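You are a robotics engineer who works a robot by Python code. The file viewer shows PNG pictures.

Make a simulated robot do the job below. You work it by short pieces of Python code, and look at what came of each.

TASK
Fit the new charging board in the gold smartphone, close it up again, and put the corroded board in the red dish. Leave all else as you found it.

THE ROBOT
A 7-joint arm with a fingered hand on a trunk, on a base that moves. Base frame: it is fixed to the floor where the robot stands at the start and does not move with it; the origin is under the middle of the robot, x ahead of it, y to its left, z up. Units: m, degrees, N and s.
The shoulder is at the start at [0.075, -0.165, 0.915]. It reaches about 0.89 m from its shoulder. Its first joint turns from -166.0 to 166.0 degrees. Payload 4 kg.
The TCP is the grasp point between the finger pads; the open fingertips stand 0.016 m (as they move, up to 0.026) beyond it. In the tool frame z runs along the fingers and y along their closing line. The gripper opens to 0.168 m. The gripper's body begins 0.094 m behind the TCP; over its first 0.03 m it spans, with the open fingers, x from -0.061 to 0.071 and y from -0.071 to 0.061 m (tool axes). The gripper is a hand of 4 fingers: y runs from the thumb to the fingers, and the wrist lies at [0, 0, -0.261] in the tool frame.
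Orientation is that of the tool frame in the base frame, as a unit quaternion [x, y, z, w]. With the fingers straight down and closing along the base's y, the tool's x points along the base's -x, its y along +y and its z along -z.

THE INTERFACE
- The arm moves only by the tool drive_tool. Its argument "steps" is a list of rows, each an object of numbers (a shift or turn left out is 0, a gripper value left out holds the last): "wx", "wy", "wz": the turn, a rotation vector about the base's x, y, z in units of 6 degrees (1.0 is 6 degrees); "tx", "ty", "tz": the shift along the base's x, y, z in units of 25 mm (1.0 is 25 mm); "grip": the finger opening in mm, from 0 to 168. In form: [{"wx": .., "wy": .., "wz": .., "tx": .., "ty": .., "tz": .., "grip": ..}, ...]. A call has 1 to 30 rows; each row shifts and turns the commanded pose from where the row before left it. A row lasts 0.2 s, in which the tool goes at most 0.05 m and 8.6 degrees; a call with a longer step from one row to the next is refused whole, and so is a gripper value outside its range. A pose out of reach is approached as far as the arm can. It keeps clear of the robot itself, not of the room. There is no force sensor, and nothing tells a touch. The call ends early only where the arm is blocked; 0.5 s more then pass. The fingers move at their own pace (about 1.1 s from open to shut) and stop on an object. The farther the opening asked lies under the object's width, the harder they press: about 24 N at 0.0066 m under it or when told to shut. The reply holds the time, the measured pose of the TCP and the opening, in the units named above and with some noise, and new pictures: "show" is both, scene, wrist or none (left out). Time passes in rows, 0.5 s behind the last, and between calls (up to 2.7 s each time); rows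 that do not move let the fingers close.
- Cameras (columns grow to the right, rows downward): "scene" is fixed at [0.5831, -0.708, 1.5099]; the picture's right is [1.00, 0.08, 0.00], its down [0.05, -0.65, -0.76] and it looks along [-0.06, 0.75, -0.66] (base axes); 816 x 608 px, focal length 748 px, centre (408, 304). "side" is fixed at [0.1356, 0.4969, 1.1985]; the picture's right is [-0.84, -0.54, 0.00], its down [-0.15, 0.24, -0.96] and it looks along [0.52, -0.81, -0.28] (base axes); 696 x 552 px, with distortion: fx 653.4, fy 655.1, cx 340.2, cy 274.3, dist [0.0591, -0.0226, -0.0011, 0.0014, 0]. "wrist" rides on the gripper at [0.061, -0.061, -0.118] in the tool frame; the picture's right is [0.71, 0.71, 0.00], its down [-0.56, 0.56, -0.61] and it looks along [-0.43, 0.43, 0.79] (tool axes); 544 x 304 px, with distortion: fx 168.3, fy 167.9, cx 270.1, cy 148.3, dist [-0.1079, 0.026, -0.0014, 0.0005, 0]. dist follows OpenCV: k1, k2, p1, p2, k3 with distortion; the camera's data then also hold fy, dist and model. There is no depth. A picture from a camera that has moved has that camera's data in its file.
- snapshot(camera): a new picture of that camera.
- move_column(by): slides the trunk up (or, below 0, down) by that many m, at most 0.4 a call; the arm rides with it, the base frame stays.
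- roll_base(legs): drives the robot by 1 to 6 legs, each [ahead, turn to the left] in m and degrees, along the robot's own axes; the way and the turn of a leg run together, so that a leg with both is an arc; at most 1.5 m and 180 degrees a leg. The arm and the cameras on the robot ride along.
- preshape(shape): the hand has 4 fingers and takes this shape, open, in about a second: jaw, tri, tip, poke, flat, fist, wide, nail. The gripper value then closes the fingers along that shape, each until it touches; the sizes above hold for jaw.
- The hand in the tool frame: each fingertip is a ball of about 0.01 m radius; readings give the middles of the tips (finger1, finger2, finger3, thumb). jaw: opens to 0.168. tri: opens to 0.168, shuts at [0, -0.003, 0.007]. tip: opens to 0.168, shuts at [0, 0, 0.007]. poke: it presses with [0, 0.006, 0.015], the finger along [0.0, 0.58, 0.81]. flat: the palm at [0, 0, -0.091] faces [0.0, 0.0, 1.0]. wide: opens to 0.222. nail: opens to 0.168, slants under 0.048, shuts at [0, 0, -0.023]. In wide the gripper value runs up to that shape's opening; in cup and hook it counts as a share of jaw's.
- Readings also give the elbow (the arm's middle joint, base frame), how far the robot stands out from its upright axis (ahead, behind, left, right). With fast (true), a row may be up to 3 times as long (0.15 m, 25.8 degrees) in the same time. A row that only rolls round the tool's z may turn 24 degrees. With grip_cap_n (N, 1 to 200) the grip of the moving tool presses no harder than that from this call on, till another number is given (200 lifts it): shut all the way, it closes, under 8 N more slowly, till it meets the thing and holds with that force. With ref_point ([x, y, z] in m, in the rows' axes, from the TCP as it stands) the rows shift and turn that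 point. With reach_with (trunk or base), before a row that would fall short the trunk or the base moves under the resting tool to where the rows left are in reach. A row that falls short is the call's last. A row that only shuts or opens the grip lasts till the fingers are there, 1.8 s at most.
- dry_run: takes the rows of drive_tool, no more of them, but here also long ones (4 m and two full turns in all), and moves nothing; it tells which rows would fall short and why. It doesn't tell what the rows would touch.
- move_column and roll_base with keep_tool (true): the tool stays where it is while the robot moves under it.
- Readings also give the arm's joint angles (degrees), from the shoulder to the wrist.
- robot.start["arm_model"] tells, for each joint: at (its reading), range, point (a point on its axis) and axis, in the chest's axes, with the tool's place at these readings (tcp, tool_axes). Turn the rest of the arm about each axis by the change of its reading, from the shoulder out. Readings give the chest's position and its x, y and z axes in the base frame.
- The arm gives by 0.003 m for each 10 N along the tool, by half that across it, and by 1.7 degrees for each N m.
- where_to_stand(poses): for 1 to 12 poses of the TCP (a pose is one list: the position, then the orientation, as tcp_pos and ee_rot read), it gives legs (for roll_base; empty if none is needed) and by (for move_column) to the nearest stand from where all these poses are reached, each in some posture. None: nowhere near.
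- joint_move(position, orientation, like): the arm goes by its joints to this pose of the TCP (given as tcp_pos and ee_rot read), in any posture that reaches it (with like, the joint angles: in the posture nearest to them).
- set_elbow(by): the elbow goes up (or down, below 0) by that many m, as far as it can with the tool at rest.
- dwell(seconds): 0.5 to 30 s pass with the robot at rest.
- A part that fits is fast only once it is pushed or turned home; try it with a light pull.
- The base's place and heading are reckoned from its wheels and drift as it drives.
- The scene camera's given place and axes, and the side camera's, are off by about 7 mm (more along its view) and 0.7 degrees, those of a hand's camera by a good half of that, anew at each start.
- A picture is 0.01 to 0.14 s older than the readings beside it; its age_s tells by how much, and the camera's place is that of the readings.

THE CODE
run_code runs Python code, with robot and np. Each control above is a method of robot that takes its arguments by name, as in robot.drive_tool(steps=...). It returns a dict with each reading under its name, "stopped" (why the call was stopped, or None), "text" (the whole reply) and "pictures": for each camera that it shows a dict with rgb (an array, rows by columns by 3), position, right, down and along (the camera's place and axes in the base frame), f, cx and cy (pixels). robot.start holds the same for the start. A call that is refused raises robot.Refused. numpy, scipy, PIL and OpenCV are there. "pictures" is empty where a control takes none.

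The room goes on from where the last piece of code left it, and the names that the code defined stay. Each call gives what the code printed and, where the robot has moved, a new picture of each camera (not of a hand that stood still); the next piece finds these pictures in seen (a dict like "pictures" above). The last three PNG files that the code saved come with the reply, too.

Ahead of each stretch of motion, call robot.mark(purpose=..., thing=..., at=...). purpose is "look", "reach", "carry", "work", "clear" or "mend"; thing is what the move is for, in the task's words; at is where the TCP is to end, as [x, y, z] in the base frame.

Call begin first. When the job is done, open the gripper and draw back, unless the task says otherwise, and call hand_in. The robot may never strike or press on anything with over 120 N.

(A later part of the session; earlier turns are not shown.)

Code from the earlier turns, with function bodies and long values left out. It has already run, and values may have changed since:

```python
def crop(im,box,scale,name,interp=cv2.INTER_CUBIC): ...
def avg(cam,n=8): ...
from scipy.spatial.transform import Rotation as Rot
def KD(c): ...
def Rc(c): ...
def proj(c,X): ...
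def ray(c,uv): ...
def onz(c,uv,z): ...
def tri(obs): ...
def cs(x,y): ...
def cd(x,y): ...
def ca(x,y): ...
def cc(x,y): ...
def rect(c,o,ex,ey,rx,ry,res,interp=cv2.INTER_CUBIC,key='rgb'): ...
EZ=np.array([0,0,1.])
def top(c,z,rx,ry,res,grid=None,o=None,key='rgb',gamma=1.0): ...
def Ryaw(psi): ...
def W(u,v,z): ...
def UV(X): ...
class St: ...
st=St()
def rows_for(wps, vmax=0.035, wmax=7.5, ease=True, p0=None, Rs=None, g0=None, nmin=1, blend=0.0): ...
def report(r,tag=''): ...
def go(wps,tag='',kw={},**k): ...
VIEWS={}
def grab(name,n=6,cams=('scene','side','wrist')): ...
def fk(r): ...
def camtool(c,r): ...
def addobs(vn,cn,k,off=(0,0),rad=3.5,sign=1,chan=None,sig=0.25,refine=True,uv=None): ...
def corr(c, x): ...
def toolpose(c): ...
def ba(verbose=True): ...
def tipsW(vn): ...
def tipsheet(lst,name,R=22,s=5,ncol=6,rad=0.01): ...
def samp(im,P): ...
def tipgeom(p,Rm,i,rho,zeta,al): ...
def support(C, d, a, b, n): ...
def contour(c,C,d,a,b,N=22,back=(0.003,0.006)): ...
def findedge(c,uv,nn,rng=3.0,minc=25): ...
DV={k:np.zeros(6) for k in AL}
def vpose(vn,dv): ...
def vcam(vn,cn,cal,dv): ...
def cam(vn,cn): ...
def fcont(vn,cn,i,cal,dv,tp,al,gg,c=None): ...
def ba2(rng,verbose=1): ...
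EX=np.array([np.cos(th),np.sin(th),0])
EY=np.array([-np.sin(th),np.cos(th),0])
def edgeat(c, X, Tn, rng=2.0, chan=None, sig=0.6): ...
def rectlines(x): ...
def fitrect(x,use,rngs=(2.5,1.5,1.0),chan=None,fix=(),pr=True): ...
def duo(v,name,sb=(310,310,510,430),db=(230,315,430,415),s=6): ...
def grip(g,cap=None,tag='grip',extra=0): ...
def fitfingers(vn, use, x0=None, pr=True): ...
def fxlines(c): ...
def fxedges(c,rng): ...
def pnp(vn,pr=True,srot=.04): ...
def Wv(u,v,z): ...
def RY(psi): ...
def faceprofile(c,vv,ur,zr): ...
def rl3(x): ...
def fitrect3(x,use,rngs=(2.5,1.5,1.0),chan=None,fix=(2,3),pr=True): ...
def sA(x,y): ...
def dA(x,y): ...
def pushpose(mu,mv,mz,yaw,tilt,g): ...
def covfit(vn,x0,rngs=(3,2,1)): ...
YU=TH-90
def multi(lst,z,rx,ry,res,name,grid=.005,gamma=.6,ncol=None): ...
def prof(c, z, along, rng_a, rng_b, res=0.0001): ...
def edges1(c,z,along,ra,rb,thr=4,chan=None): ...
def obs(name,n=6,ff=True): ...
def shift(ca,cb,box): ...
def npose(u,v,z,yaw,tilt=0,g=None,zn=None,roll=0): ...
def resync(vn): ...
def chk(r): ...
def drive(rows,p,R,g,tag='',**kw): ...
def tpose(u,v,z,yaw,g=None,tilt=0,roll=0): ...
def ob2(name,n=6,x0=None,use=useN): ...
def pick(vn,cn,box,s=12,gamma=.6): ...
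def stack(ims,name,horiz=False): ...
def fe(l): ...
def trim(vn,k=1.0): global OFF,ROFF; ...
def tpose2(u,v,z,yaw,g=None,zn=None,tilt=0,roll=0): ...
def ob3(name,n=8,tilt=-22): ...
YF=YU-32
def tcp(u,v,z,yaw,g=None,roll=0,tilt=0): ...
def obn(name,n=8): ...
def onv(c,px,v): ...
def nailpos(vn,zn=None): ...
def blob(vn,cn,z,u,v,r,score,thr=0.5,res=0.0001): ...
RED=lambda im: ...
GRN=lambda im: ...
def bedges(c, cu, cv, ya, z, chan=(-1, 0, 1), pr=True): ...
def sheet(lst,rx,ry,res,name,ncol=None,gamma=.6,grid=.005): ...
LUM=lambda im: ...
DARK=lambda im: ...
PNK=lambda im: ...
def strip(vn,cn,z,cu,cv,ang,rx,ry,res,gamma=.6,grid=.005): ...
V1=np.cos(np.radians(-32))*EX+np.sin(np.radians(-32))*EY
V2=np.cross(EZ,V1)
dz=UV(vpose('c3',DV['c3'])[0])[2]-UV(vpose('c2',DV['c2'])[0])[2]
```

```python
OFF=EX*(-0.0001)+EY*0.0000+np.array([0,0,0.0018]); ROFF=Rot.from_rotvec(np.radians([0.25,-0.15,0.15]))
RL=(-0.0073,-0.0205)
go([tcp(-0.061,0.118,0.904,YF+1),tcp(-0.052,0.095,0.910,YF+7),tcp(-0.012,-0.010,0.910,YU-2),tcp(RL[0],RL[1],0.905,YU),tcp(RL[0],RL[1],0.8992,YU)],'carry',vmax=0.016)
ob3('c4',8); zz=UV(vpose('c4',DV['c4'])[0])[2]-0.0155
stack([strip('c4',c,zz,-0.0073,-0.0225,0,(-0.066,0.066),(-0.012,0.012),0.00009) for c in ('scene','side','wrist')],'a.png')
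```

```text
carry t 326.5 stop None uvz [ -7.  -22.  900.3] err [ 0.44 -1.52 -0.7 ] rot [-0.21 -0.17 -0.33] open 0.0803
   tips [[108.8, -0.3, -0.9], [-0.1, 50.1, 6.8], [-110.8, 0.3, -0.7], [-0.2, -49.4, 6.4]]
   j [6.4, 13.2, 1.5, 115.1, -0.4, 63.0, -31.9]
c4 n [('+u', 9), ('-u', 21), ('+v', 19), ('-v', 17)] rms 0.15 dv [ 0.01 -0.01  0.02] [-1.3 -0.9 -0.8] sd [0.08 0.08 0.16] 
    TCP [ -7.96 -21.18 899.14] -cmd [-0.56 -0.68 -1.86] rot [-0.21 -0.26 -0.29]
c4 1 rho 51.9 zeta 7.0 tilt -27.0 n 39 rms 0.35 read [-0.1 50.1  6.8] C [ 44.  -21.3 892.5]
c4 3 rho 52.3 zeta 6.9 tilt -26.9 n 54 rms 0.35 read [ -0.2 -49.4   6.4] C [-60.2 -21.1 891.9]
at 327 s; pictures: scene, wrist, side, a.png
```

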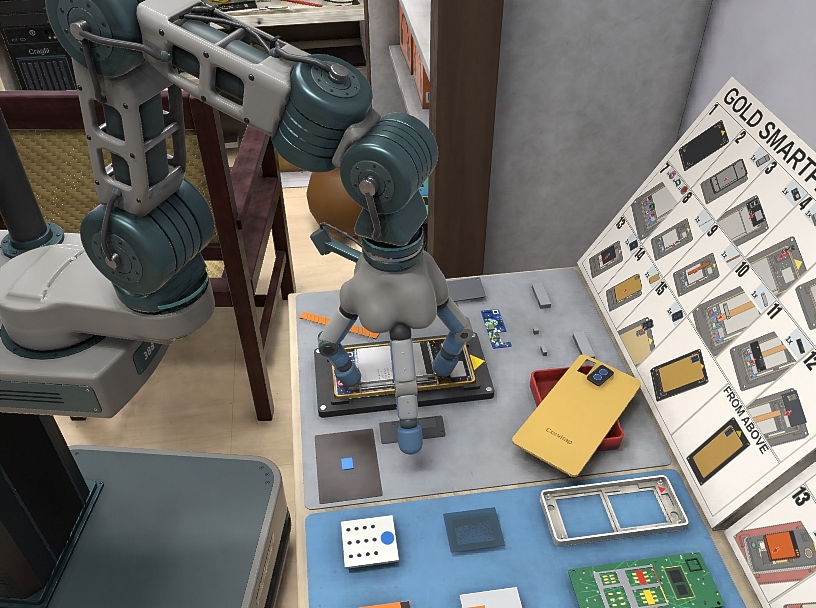

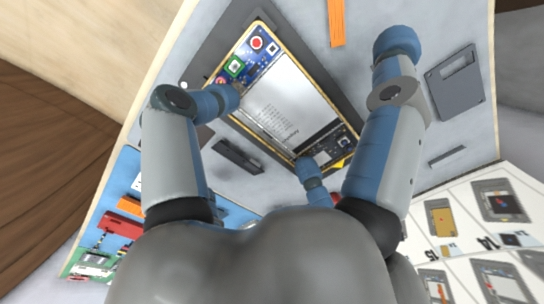

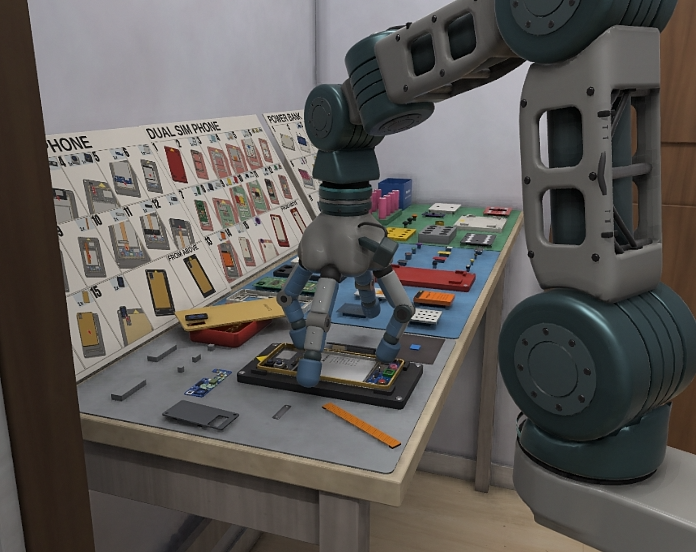

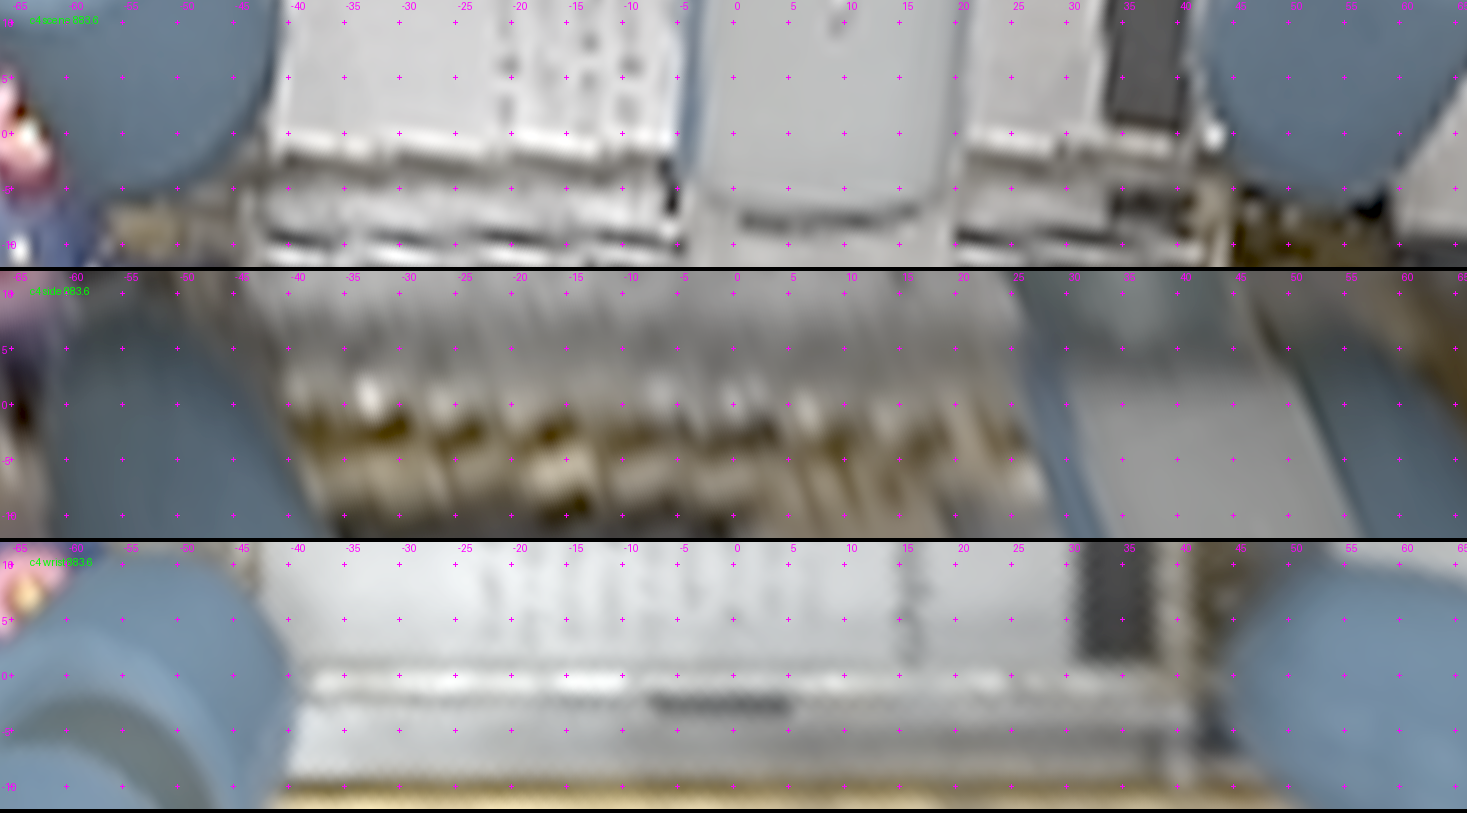

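```python
p0=st.p.copy()
go([(p0+np.array([0,0,-0.0016])+EY*0.0003+EX*0.0005,None,None),(p0+np.array([0,0,-0.0020])+EY*0.0018+EX*0.0005,None,None),(p0+np.array([0,0,-0.0025])+EY*0.0033+EX*0.0005,None,None)],'roll',vmax=0.0011)
ob3('c5',8); zz=0.881
stack([strip('c5',c,zz,-0.0073,-0.021,0,(-0.066,0.066),(-0.012,0.012),0.00009) for c in ('scene','side','wrist')],'a.png')
```

```text
roll t 328.0 stop None uvz [ -6.6 -17.7 898.3] err [ 0.3 -0.5 -0.2] rot [-0.34  0.22 -0.32] open 0.0801
   tips [[108.8, -0.3, -0.9], [-0.1, 50.1, 6.8], [-110.8, 0.3, -0.7], [-0.2, -49.4, 6.4]]
   j [6.0, 13.0, 1.8, 115.2, 0.2, 63.0, -31.7]
c5 n [('+u', 8), ('-u', 22), ('+v', 19), ('-v', 19)] rms 0.16 dv [ 0.   -0.01  0.01] [-1.1 -1.7 -0.5] sd [0.08 0.08 0.17] 
    TCP [ -7.77 -17.89 897.14] -cmd [-0.87 -0.69 -1.36] rot [-0.38  0.19 -0.29]
c5 1 rho 52.1 zeta 6.6 tilt -28.9 n 44 rms 0.26 read [-0.1 50.1  6.8] C [ 44.4 -18.  890.4]
c5 3 rho 52.2 zeta 6.8 tilt -26.5 n 59 rms 0.31 read [ -0.2 -49.4   6.4] C [-59.9 -17.8 890.4]
at 328 s; pictures: scene, wrist, side, a.png
```

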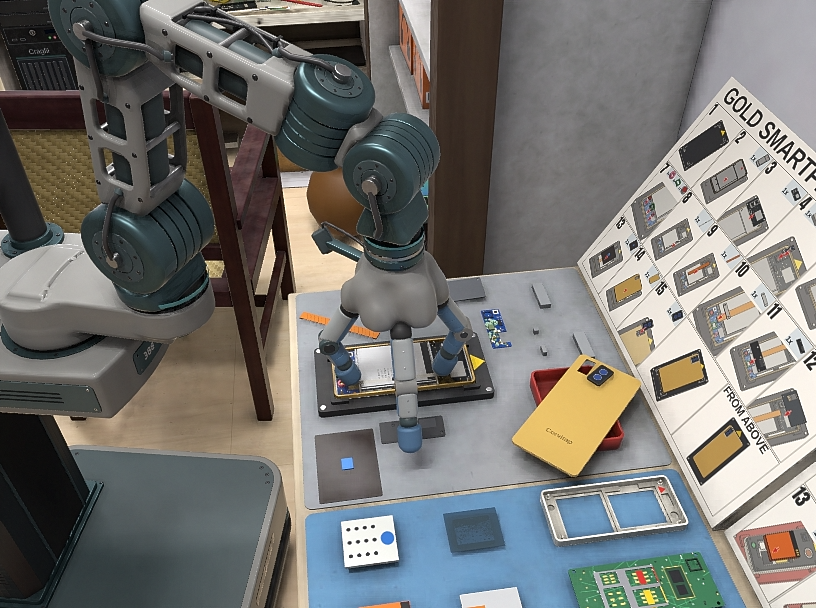

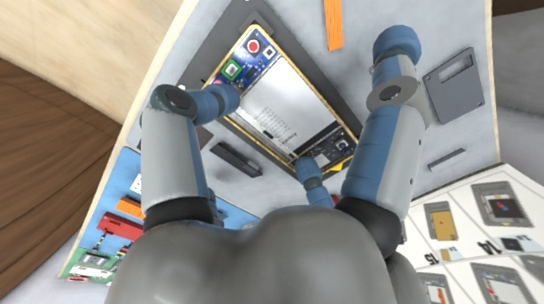

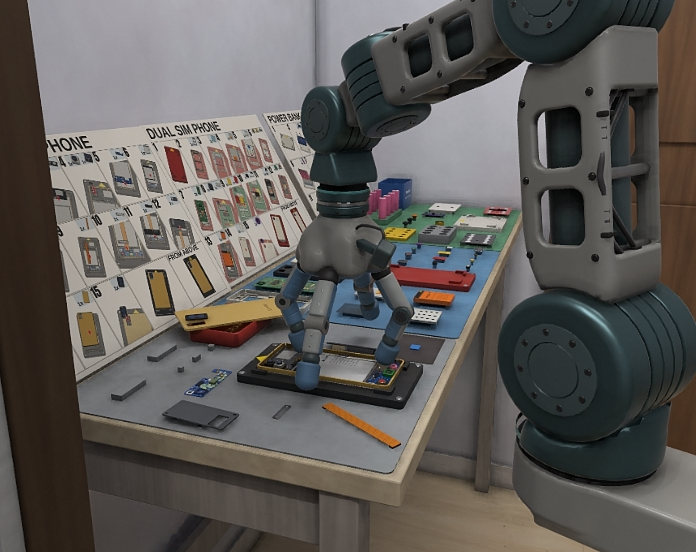

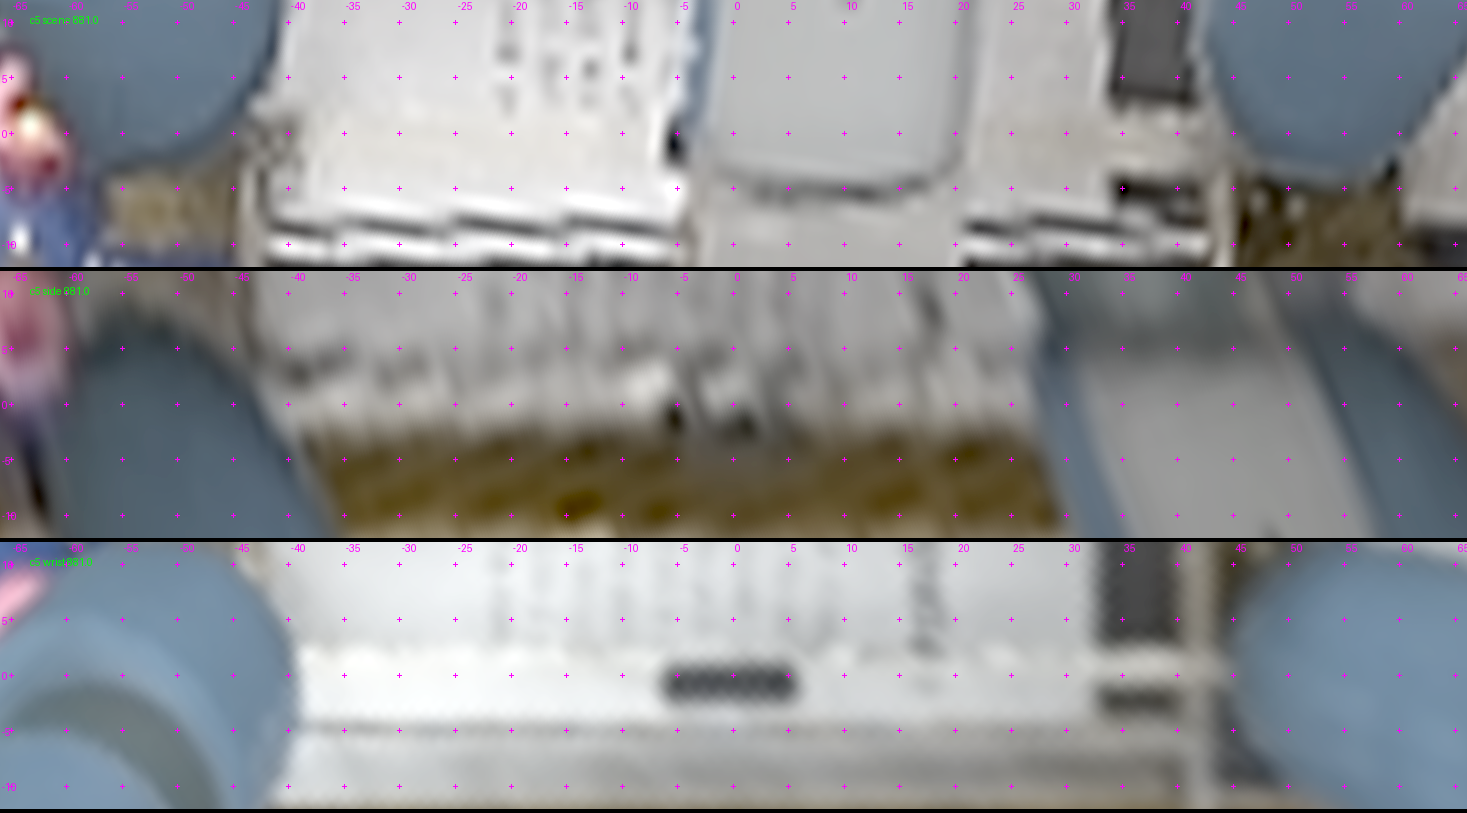

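```python
p0=st.p.copy()
go([(p0+np.array([0,0,-0.0014])+EY*0.0009,None,None)],'roll',vmax=0.0009)
ob3('c6',8); zz=0.880
stack([strip('c6',c,zz,-0.0073,-0.020,0,(-0.066,0.066),(-0.012,0.012),0.00009) for c in ('scene','side','wrist')],'a.png')
```

```text
roll t 328.9 stop None uvz [ -6.6 -16.8 896.6] err [ 0.31 -0.48 -0.5 ] rot [-0.34  0.22 -0.32] open 0.08
   tips [[108.8, -0.3, -0.9], [-0.1, 50.1, 6.8], [-110.8, 0.3, -0.7], [-0.2, -49.0, 7.1]]
   j [5.9, 13.0, 1.8, 115.5, 0.1, 62.7, -31.6]
c6 n [('+u', 7), ('-u', 22), ('+v', 19), ('-v', 19)] rms 0.16 dv [ 0.01 -0.01  0.02] [-0.8 -1.1  0.2] sd [0.08 0.08 0.18] 
    TCP [ -7.53 -16.93 895.62] -cmd [-0.63 -0.63 -1.48] rot [-0.31  0.14 -0.33]
c6 1 rho 52.2 zeta 6.9 tilt -26.8 n 43 rms 0.35 read [-0.1 50.1  6.8] C [ 44.6 -17.1 888.7]
c6 3 rho 52.0 zeta 6.8 tilt -25.0 n 61 rms 0.30 read [ -0.2 -49.    7.1] C [-59.5 -16.8 888.8]
at 329 s; pictures: scene, wrist, side, a.png
```

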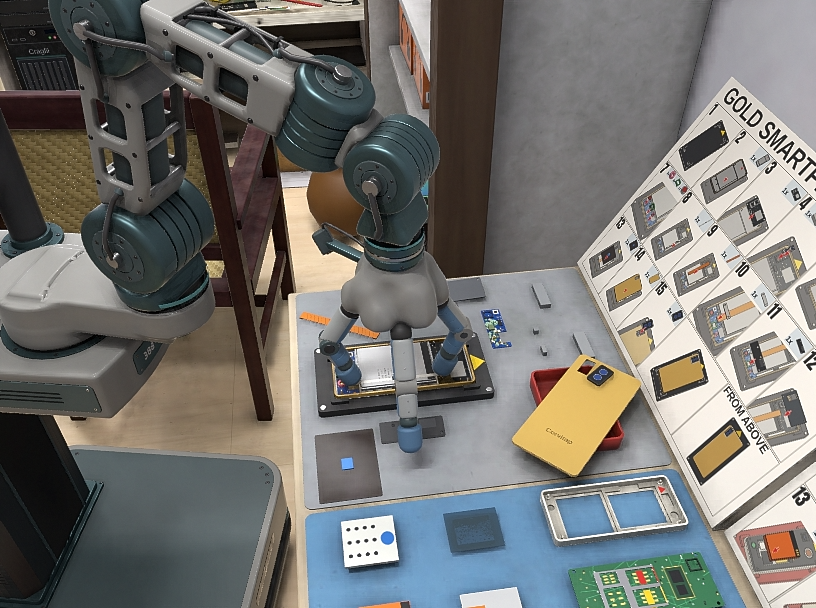

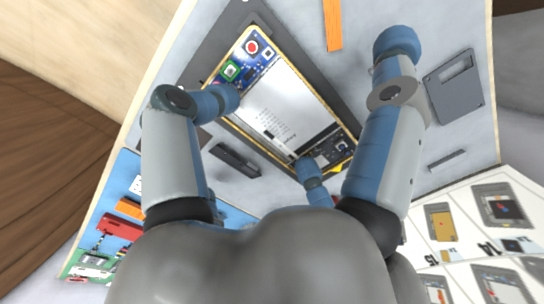

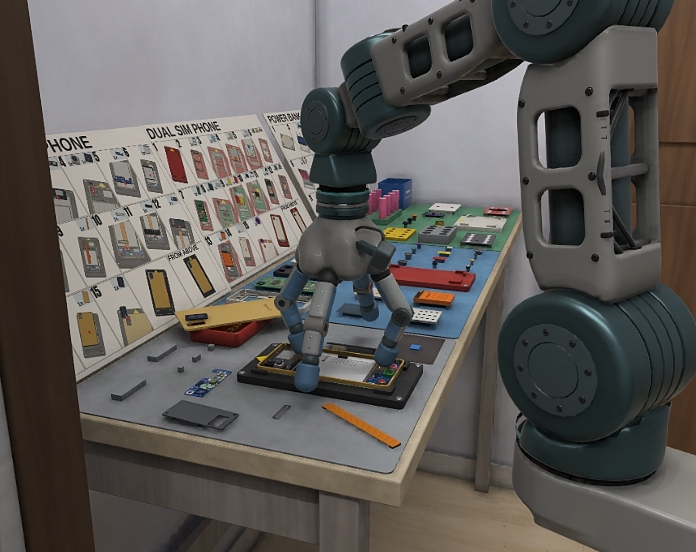

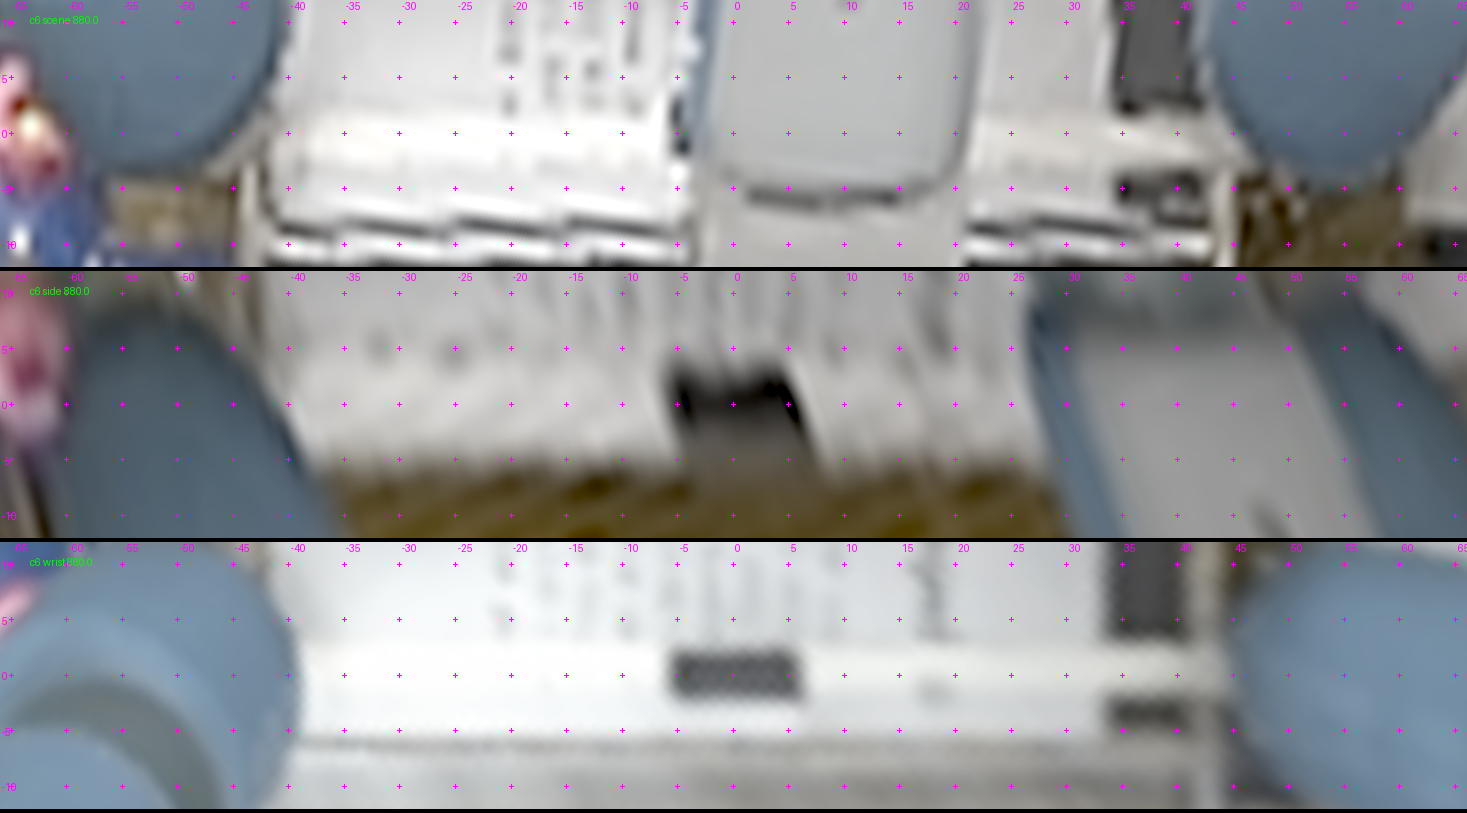

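```python
trim('c6')
robot.mark(purpose='carry',thing='antenna lead',at=list(map(float,W(-0.0073,-0.0292,0.8951))))
go([(st.p+np.array([0,0,0.0055]),None,None),tcp(-0.0073,-0.0292,0.9012,YU),tcp(-0.0073,-0.0292,0.8985,YU)],'over seat',vmax=0.005,kw=dict(grip_cap_n=5))
ob3('c7',10); zz=UV(vpose('c7',DV['c7'])[0])[2]-0.0158
z2=UV(vpose('cx2',DV['cx2'])[0])[2]-0.0158
stack([strip(v,c,z,-0.0073,-0.03225,0,(-0.066,0.066),(-0.009,0.009),0.00009) for c in ('scene','side','wrist') for v,z in (('cx2',z2),('c7',zz))],'a.png')
```

```text
OFF [0.63 0.63 1.48] [ 0.31 -0.14  0.33]
over seat t 330.8 stop None uvz [ -7.  -29.3 899.8] err [-0.3  -0.74 -0.18] rot [-0.38  0.05 -0.03] open 0.08
   tips [[102.4, -0.3, 3.1], [-0.1, 50.1, 6.8], [-102.3, 0.2, 2.1], [-0.2, -49.0, 7.1]]
   j [7.2, 12.9, 2.8, 113.8, 0.1, 63.4, -33.2]
c7 n [('+u', 10), ('-u', 18), ('+v', 14), ('-v', 14)] rms 0.13 dv [ 0.   -0.    0.01] [-1.9 -1.5 -0.1] sd [0.08 0.08 0.16] 
    TCP [ -7.43 -28.87 898.35] -cmd [-0.76 -0.3  -1.63] rot [-0.45  0.12 -0.06]
c7 1 rho 52.8 zeta 7.4 tilt -15.8 n 48 rms 0.40 read [-0.1 50.1  6.8] C [ 45.4 -28.6 891. ]
c7 3 rho 51.5 zeta 7.0 tilt -26.5 n 57 rms 0.25 read [ -0.2 -49.    7.1] C [-59.  -29.1 891.3]
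at 331 s; pictures: scene, wrist, side, a.png
```

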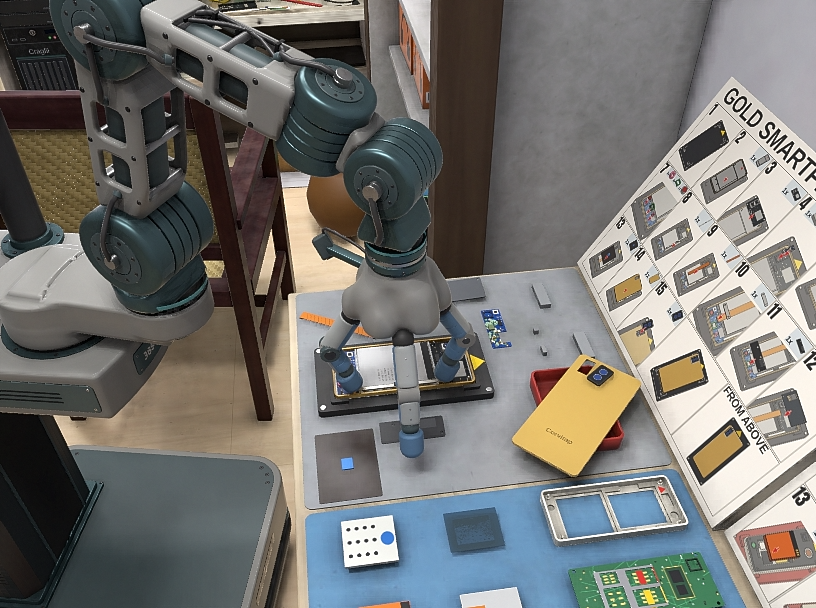

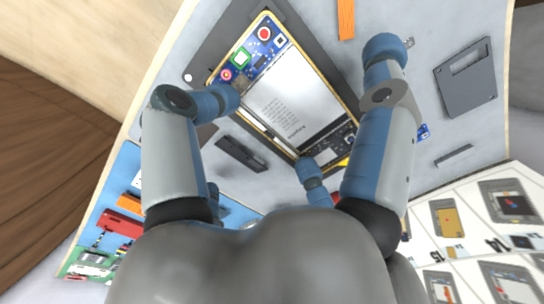

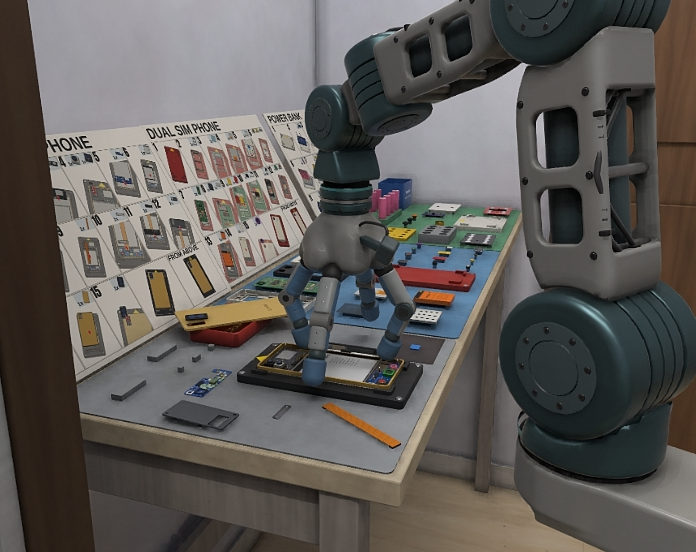

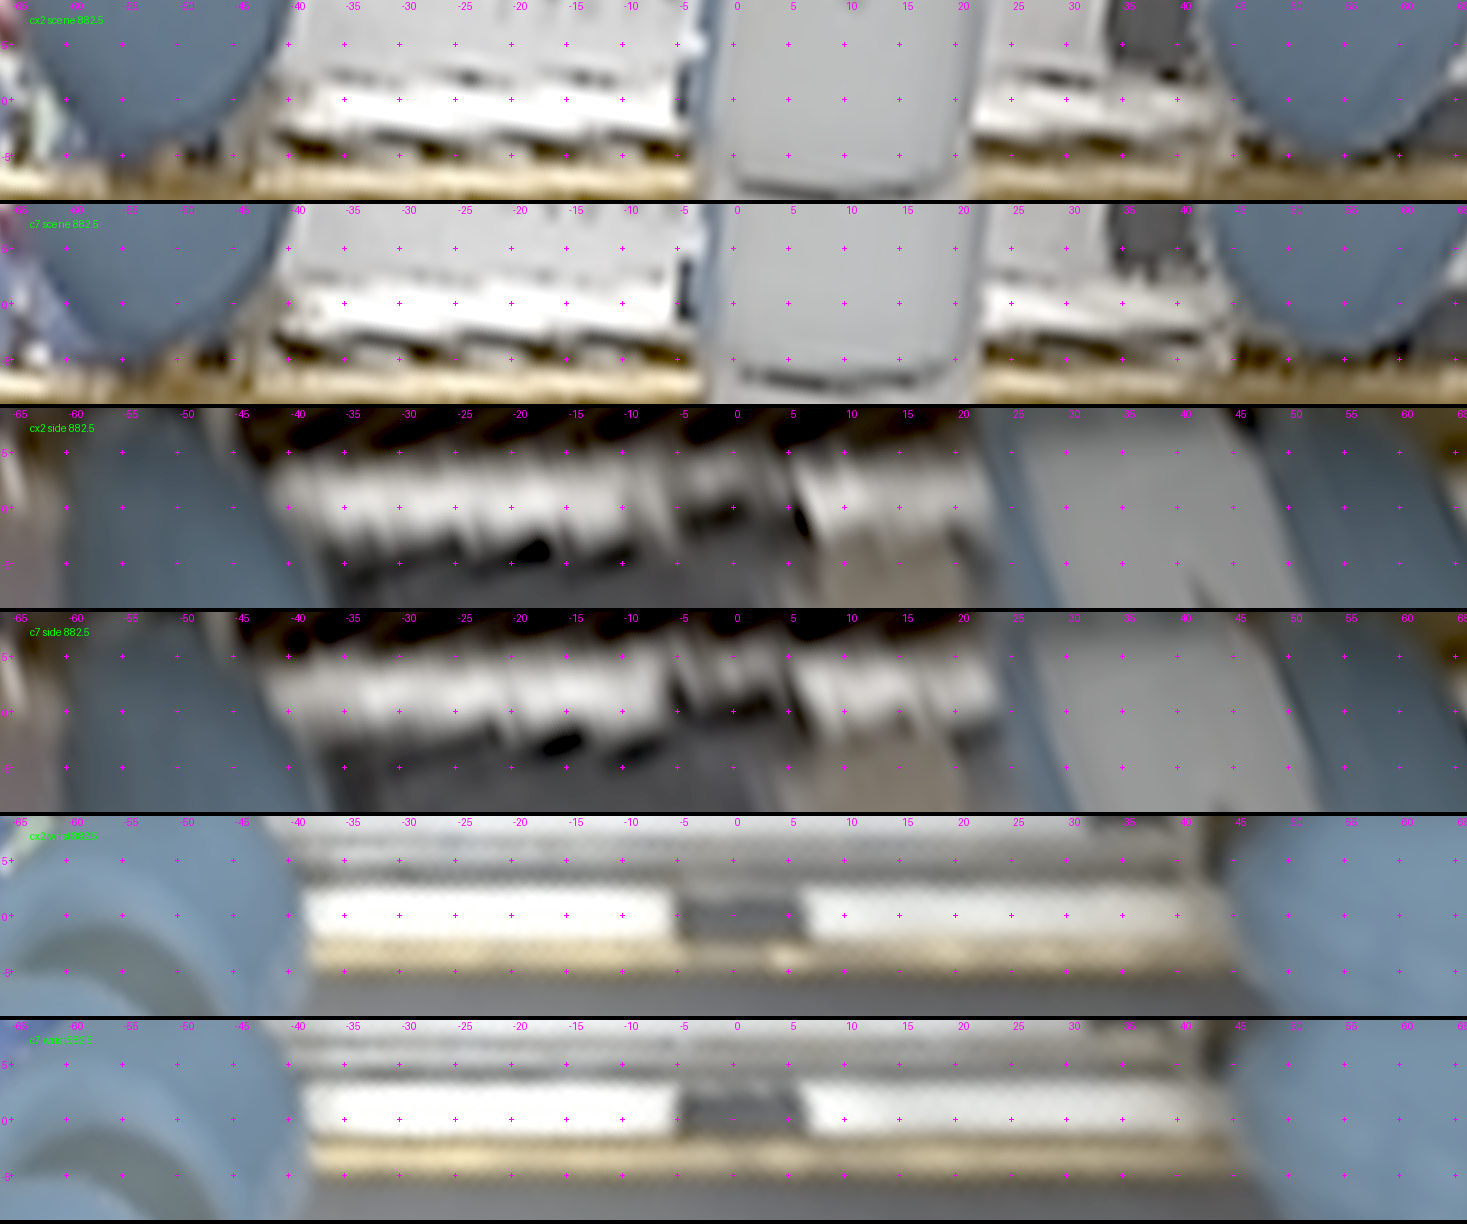

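```python
L=[('ob8','wrist'),('gs0','wrist'),('nb10','wrist'),('g7','wrist')]
sheet([(a,b,0.8762) for a,b in L],(-0.066,-0.048),(-0.040,-0.024),0.00005,'a.png',ncol=4,gamma=.9,grid=.002)
L=[('nb1','wrist'),('nb3','wrist'),('g3','wrist'),('g7','wrist'),('nb10','wrist'),('ob8','wrist'),('o3','side'),('nb0','side')]
sheet([(a,b,0.8762) for a,b in L],(0.034,0.052),(-0.040,-0.024),0.00005,'b.png',ncol=4,gamma=.6,grid=.002)
for v in ('cx2','c7'):
    z=UV(vpose(v,DV[v])[0])[2]-0.0158
    for rg in ((-0.044,-0.032),(-0.028,-0.016),(0.003,0.014),(0.016,0.028)):
        print(v,rg,fe(edges1(cam(v,'wrist'),z,'u',rg,(-0.037,-0.027),thr=10)))
    print(v,'tab',fe(edges1(cam(v,'wrist'),z,'v',(-0.0335,-0.031),(-0.018,0.004),thr=10)))
```

```text
cx2 (-0.044, -0.032) [(-36.6, 59), (-34.1, 65), (-29.8, -110), (-27.5, 54)]
cx2 (-0.028, -0.016) [(-36.6, 60), (-34.2, 65), (-29.7, -110), (-27.5, 45)]
cx2 (0.003, 0.014) [(-36.5, 43), (-34.0, 39), (-29.8, -73), (-27.5, 25)]
cx2 (0.016, 0.028) [(-36.6, 48), (-33.8, 38), (-29.8, -60), (-27.5, 12)]
cx2 tab [(-12.9, -100), (-0.5, 86)]
c7 (-0.044, -0.032) [(-36.5, 71), (-34.9, -57), (-33.5, 103), (-29.0, -117), (-27.4, 63)]
c7 (-0.028, -0.016) [(-36.6, 57), (-34.9, -44), (-33.5, 110), (-29.0, -114), (-27.4, 48)]
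c7 (0.003, 0.014) [(-36.6, 45), (-34.9, -26), (-33.2, 68), (-29.1, -71), (-27.4, 19)]
c7 (0.016, 0.028) [(-36.6, 45), (-34.8, -31), (-33.1, 74), (-29.0, -65)]
c7 tab [(-17.1, -11), (-12.8, -91), (-0.4, 89)]
at 331 s; pictures: a.png, b.png
```

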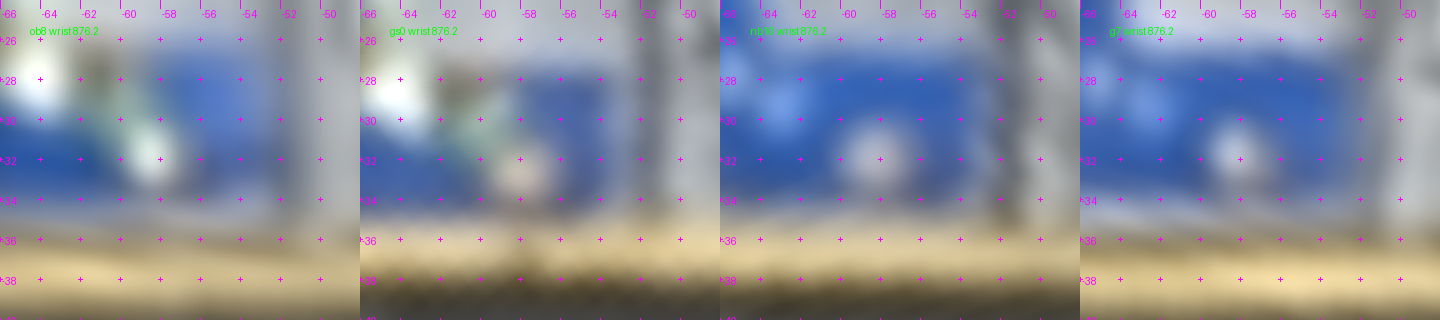

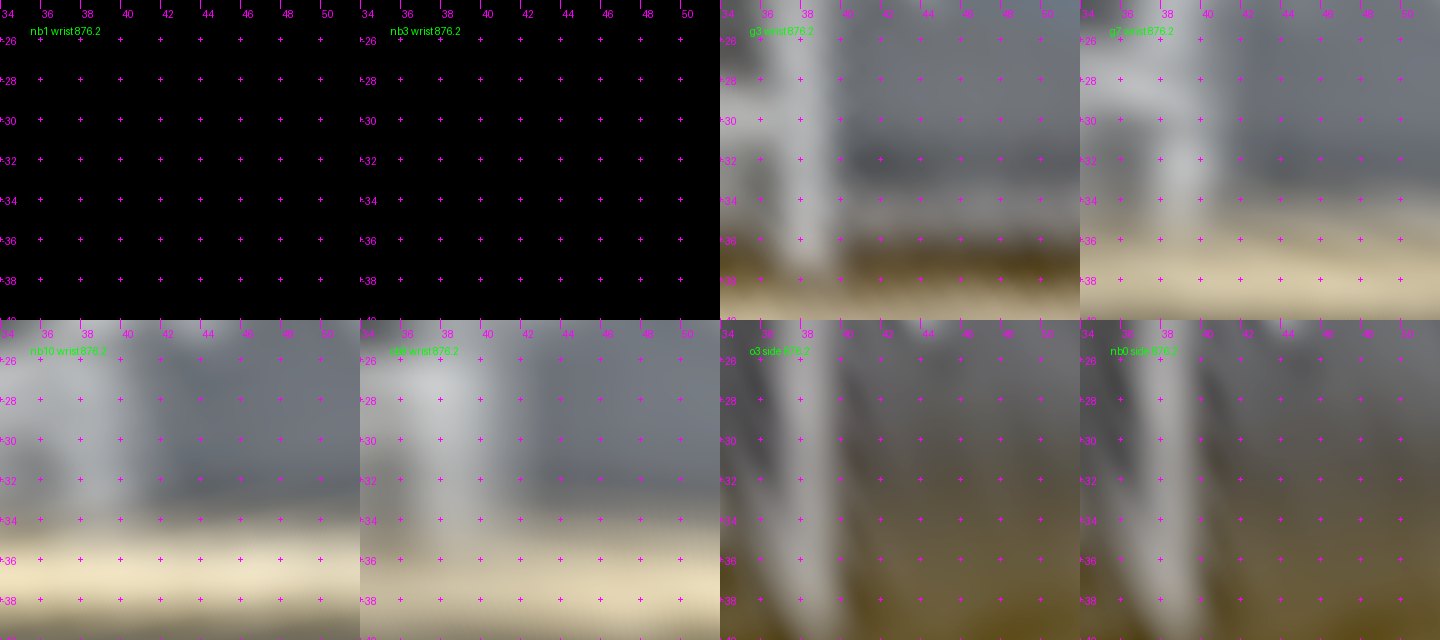

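```python
p0=st.p.copy()
go([(p0+np.array([0,0,-0.0008])-EY*0.0006,None,None),(p0+np.array([0,0,-0.0020])-EY*0.0006,None,None)],'down',vmax=0.001)
ob3('c8',10)
def cxe(v,z):
    for rg in ((-0.044,-0.032),(0.003,0.014),(0.016,0.028)):
        print(v,rg,fe(edges1(cam(v,'wrist'),z,'u',rg,(-0.037,-0.027),thr=14)))
    print(v,'tab',fe(edges1(cam(v,'wrist'),z,'v',(-0.0335,-0.031),(-0.018,0.004),thr=20)))
cxe('c8',UV(vpose('c8',DV['c8'])[0])[2]-0.0158); cxe('cx1',0.8793); cxe('cx0b',0.8793)
```

```text
down t 331.8 stop None uvz [ -7.3 -29.7 896. ] err [-0.61 -0.58 -1.98] rot [-0.38  0.05 -0.03] open 0.08
   tips [[102.4, -0.3, 3.1], [-0.1, 50.1, 6.8], [-102.3, 0.2, 2.1], [-0.2, -49.0, 7.1]]
   j [7.2, 12.9, 2.9, 114.0, 0.1, 63.0, -33.3]
c8 n [('+u', 9), ('-u', 18), ('+v', 15), ('-v', 14)] rms 0.15 dv [ 0.   -0.01  0.01] [-1.6 -0.9 -0.4] sd [0.08 0.08 0.16] 
    TCP [ -7.34 -28.97 896.45] -cmd [-0.67  0.19 -1.54] rot [-0.46  0.17  0.01]
c8 1 rho 52.1 zeta 6.7 tilt -28.1 n 43 rms 0.31 read [-0.1 50.1  6.8] C [ 44.8 -28.7 889.7]
c8 3 rho 51.7 zeta 7.0 tilt -25.7 n 49 rms 0.32 read [ -0.2 -49.    7.1] C [-59.  -29.3 889.5]
c8 (-0.044, -0.032) [(-36.8, 16), (-35.5, -86), (-33.8, 129), (-29.3, -114), (-27.9, 65)]
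c8 (0.003, 0.014) [(-36.8, 16), (-35.5, -52), (-33.5, 82), (-29.4, -74), (-27.7, 17)]
c8 (0.016, 0.028) [(-35.4, -48), (-33.4, 79), (-29.2, -59)]
c8 tab [(-12.7, -97), (-0.4, 105)]
cx1 (-0.044, -0.032) [(-36.2, -78), (-34.5, 126), (-30.0, -121), (-28.5, 70), (-27.4, -20)]
cx1 (0.003, 0.014) [(-36.2, -40), (-34.4, 81), (-30.1, -80), (-28.4, 28)]
cx1 (0.016, 0.028) [(-36.2, -38), (-34.3, 74), (-30.0, -64), (-28.1, 23)]
cx1 tab [(-13.0, -101), (-0.7, 87)]
cx0b (-0.044, -0.032) [(-36.2, -79), (-34.5, 122), (-30.1, -110), (-28.6, 65), (-27.4, -24)]
cx0b (0.003, 0.014) [(-36.2, -48), (-34.4, 90), (-30.1, -78), (-28.3, 22)]
cx0b (0.016, 0.028) [(-36.3, -36), (-34.3, 68), (-30.3, -61), (-28.3, 22)]
cx0b tab [(-13.0, -90), (-0.7, 72)]
at 332 s; pictures: scene, wrist, side
```

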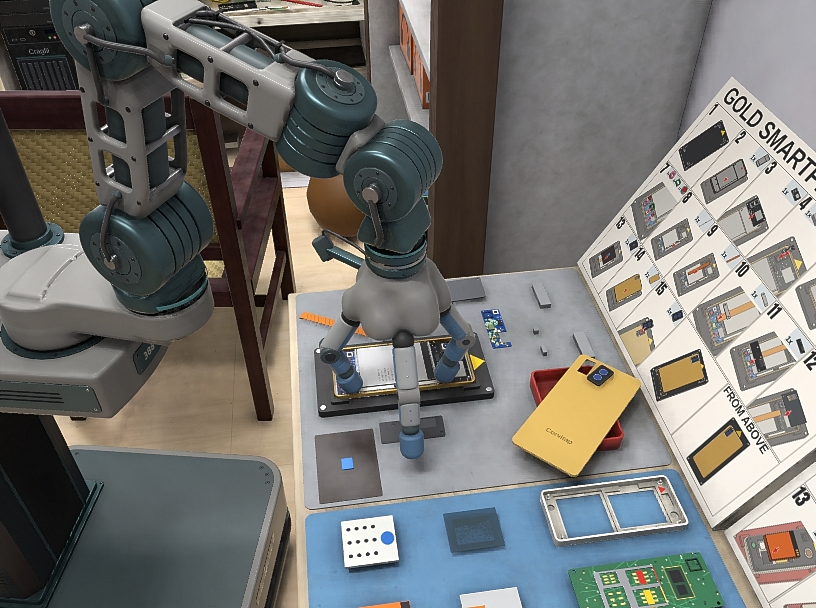

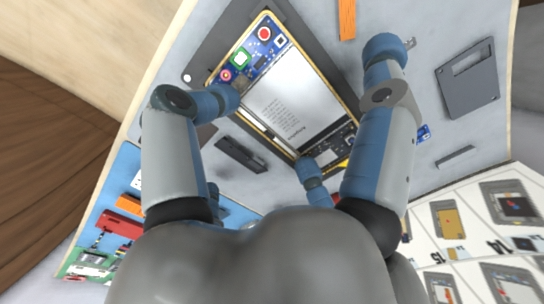

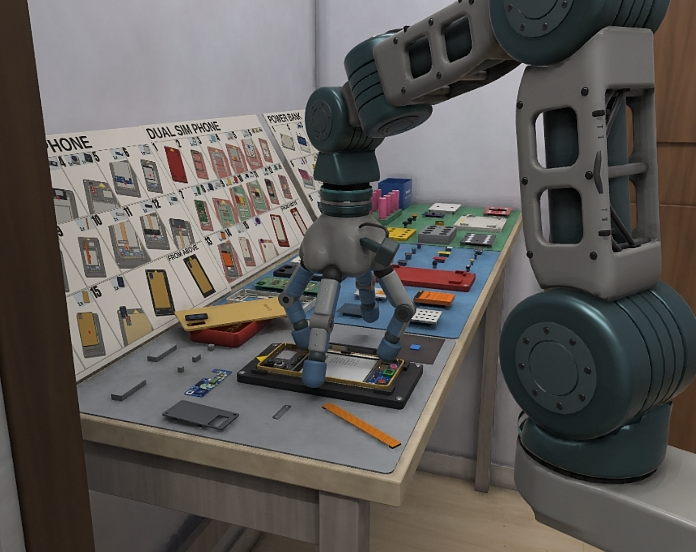

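```python
p0=st.p.copy()
go([(p0+np.array([0,0,-0.0002])-EY*0.0007-EX*0.0001,None,None)],'shift',vmax=0.001)
ob3('c9',10); cxe('c9',UV(vpose('c9',DV['c9'])[0])[2]-0.0158)
```

```text
shift t 332.2 stop None uvz [ -7.5 -30.1 895.6] err [-0.69 -0.25 -2.18] rot [-0.31  0.14 -0.03] open 0.08
   tips [[102.4, -0.3, 3.1], [-0.1, 50.1, 6.8], [-102.3, 0.2, 2.1], [-0.2, -49.0, 7.1]]
   j [7.3, 12.9, 3.0, 114.0, 0.1, 62.9, -33.3]
c9 n [('+u', 9), ('-u', 18), ('+v', 14), ('-v', 14)] rms 0.12 dv [ 0.   -0.    0.01] [-1.6 -0.8 -0.4] sd [0.08 0.08 0.16] 
    TCP [ -7.55 -29.28 896.12] -cmd [-0.78  0.59 -1.67] rot [-0.44  0.2   0.05]
c9 1 rho 52.0 zeta 6.4 tilt -31.6 n 42 rms 0.29 read [-0.1 50.1  6.8] C [ 44.5 -28.9 889.7]
c9 3 rho 51.7 zeta 7.0 tilt -25.7 n 46 rms 0.28 read [ -0.2 -49.    7.1] C [-59.3 -29.6 889.2]
c9 (-0.044, -0.032) [(-35.7, -81), (-34.1, 125), (-29.6, -113), (-28.1, 64)]
c9 (0.003, 0.014) [(-35.6, -51), (-33.7, 82), (-29.5, -73), (-27.9, 23)]
c9 (0.016, 0.028) [(-35.6, -46), (-33.6, 78), (-29.4, -60), (-27.6, 14)]
c9 tab [(-12.9, -99), (-0.7, 102)]
at 332 s; pictures: scene, wrist, side
```

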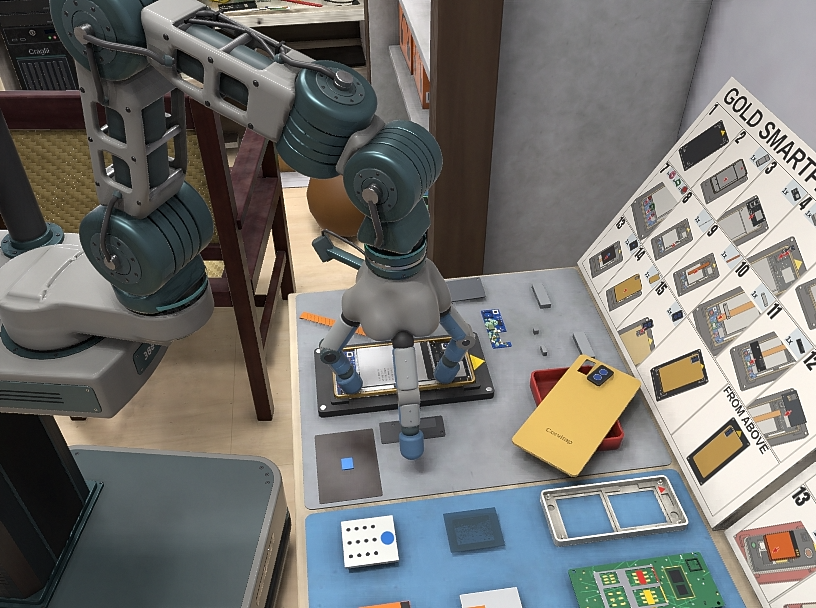

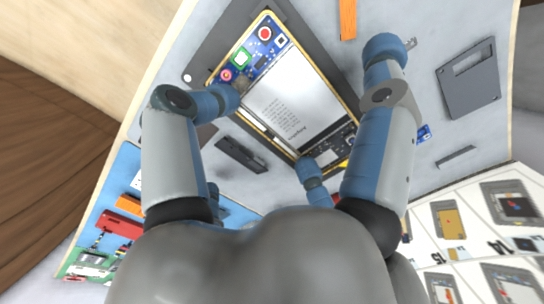

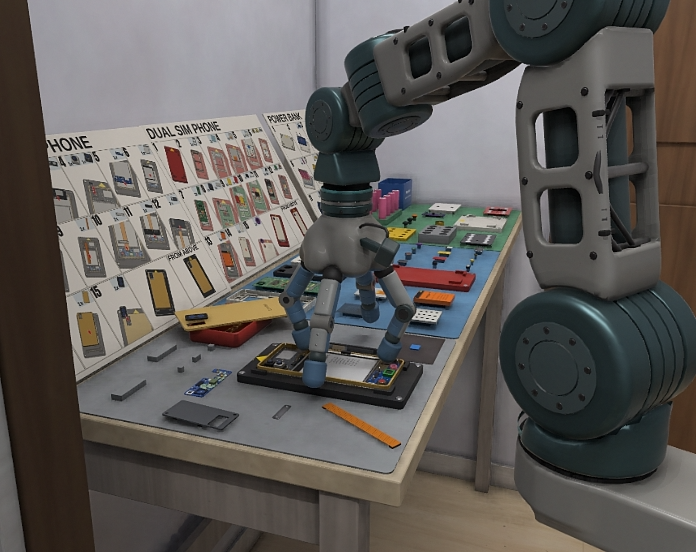

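```python
p0=st.p.copy(); R1=Rot.from_rotvec([0,0,np.radians(-0.25)])*st.R
go([(p0+np.array([0,0,-0.0003])-EY*0.0003,R1,None),(p0+np.array([0,0,-0.0014])-EY*0.0003,R1,None)],'down',vmax=0.0008)
ob3('c10',10); cxe('c10',UV(vpose('c10',DV['c10'])[0])[2]-0.0158)
stack([strip(v,c,0.8793,-0.0073,-0.03225,0,(-0.066,0.066),(-0.009,0.009),0.00009) for c in ('scene','side','wrist') for v in ('cx1','c10')],'a.png')
```

```text
down t 333.1 stop None uvz [ -8.  -28.9 895.1] err [-1.23  1.3  -1.28] rot [-0.38  0.05 -0.19] open 0.0798
   tips [[102.4, -0.3, 3.1], [0.3, 48.8, 6.7], [-102.3, 0.2, 2.1], [0.4, -50.0, 5.8]]
   j [7.2, 13.0, 3.2, 113.9, 0.0, 62.9, -32.9]
c10 n [('+u', 9), ('-u', 18), ('+v', 13), ('-v', 14)] rms 0.11 dv [ 0.   -0.01  0.01] [-0.4 -1.6 -0.6] sd [0.08 0.08 0.16] 
    TCP [ -7.31 -29.77 895.64] -cmd [-0.54  0.4  -0.75] rot [-0.2   0.16 -0.16]
c10 1 rho 51.7 zeta 7.0 tilt -31.9 n 41 rms 0.35 read [ 0.3 48.8  6.7] C [ 44.4 -29.8 888.6]
c10 3 rho 52.1 zeta 7.1 tilt -26.4 n 55 rms 0.32 read [  0.4 -50.    5.8] C [-59.4 -29.7 888.5]
c10 (-0.044, -0.032) [(-35.9, -82), (-34.2, 123), (-29.8, -108), (-28.3, 61), (-27.3, -24)]
c10 (0.003, 0.014) [(-36.0, -38), (-34.2, 76), (-30.0, -76), (-28.3, 28)]
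c10 (0.016, 0.028) [(-36.0, -42), (-34.2, 72), (-30.0, -59), (-28.1, 14)]
c10 tab [(-13.1, -99), (-0.9, 97)]
at 333 s; pictures: scene, wrist, side, a.png
```

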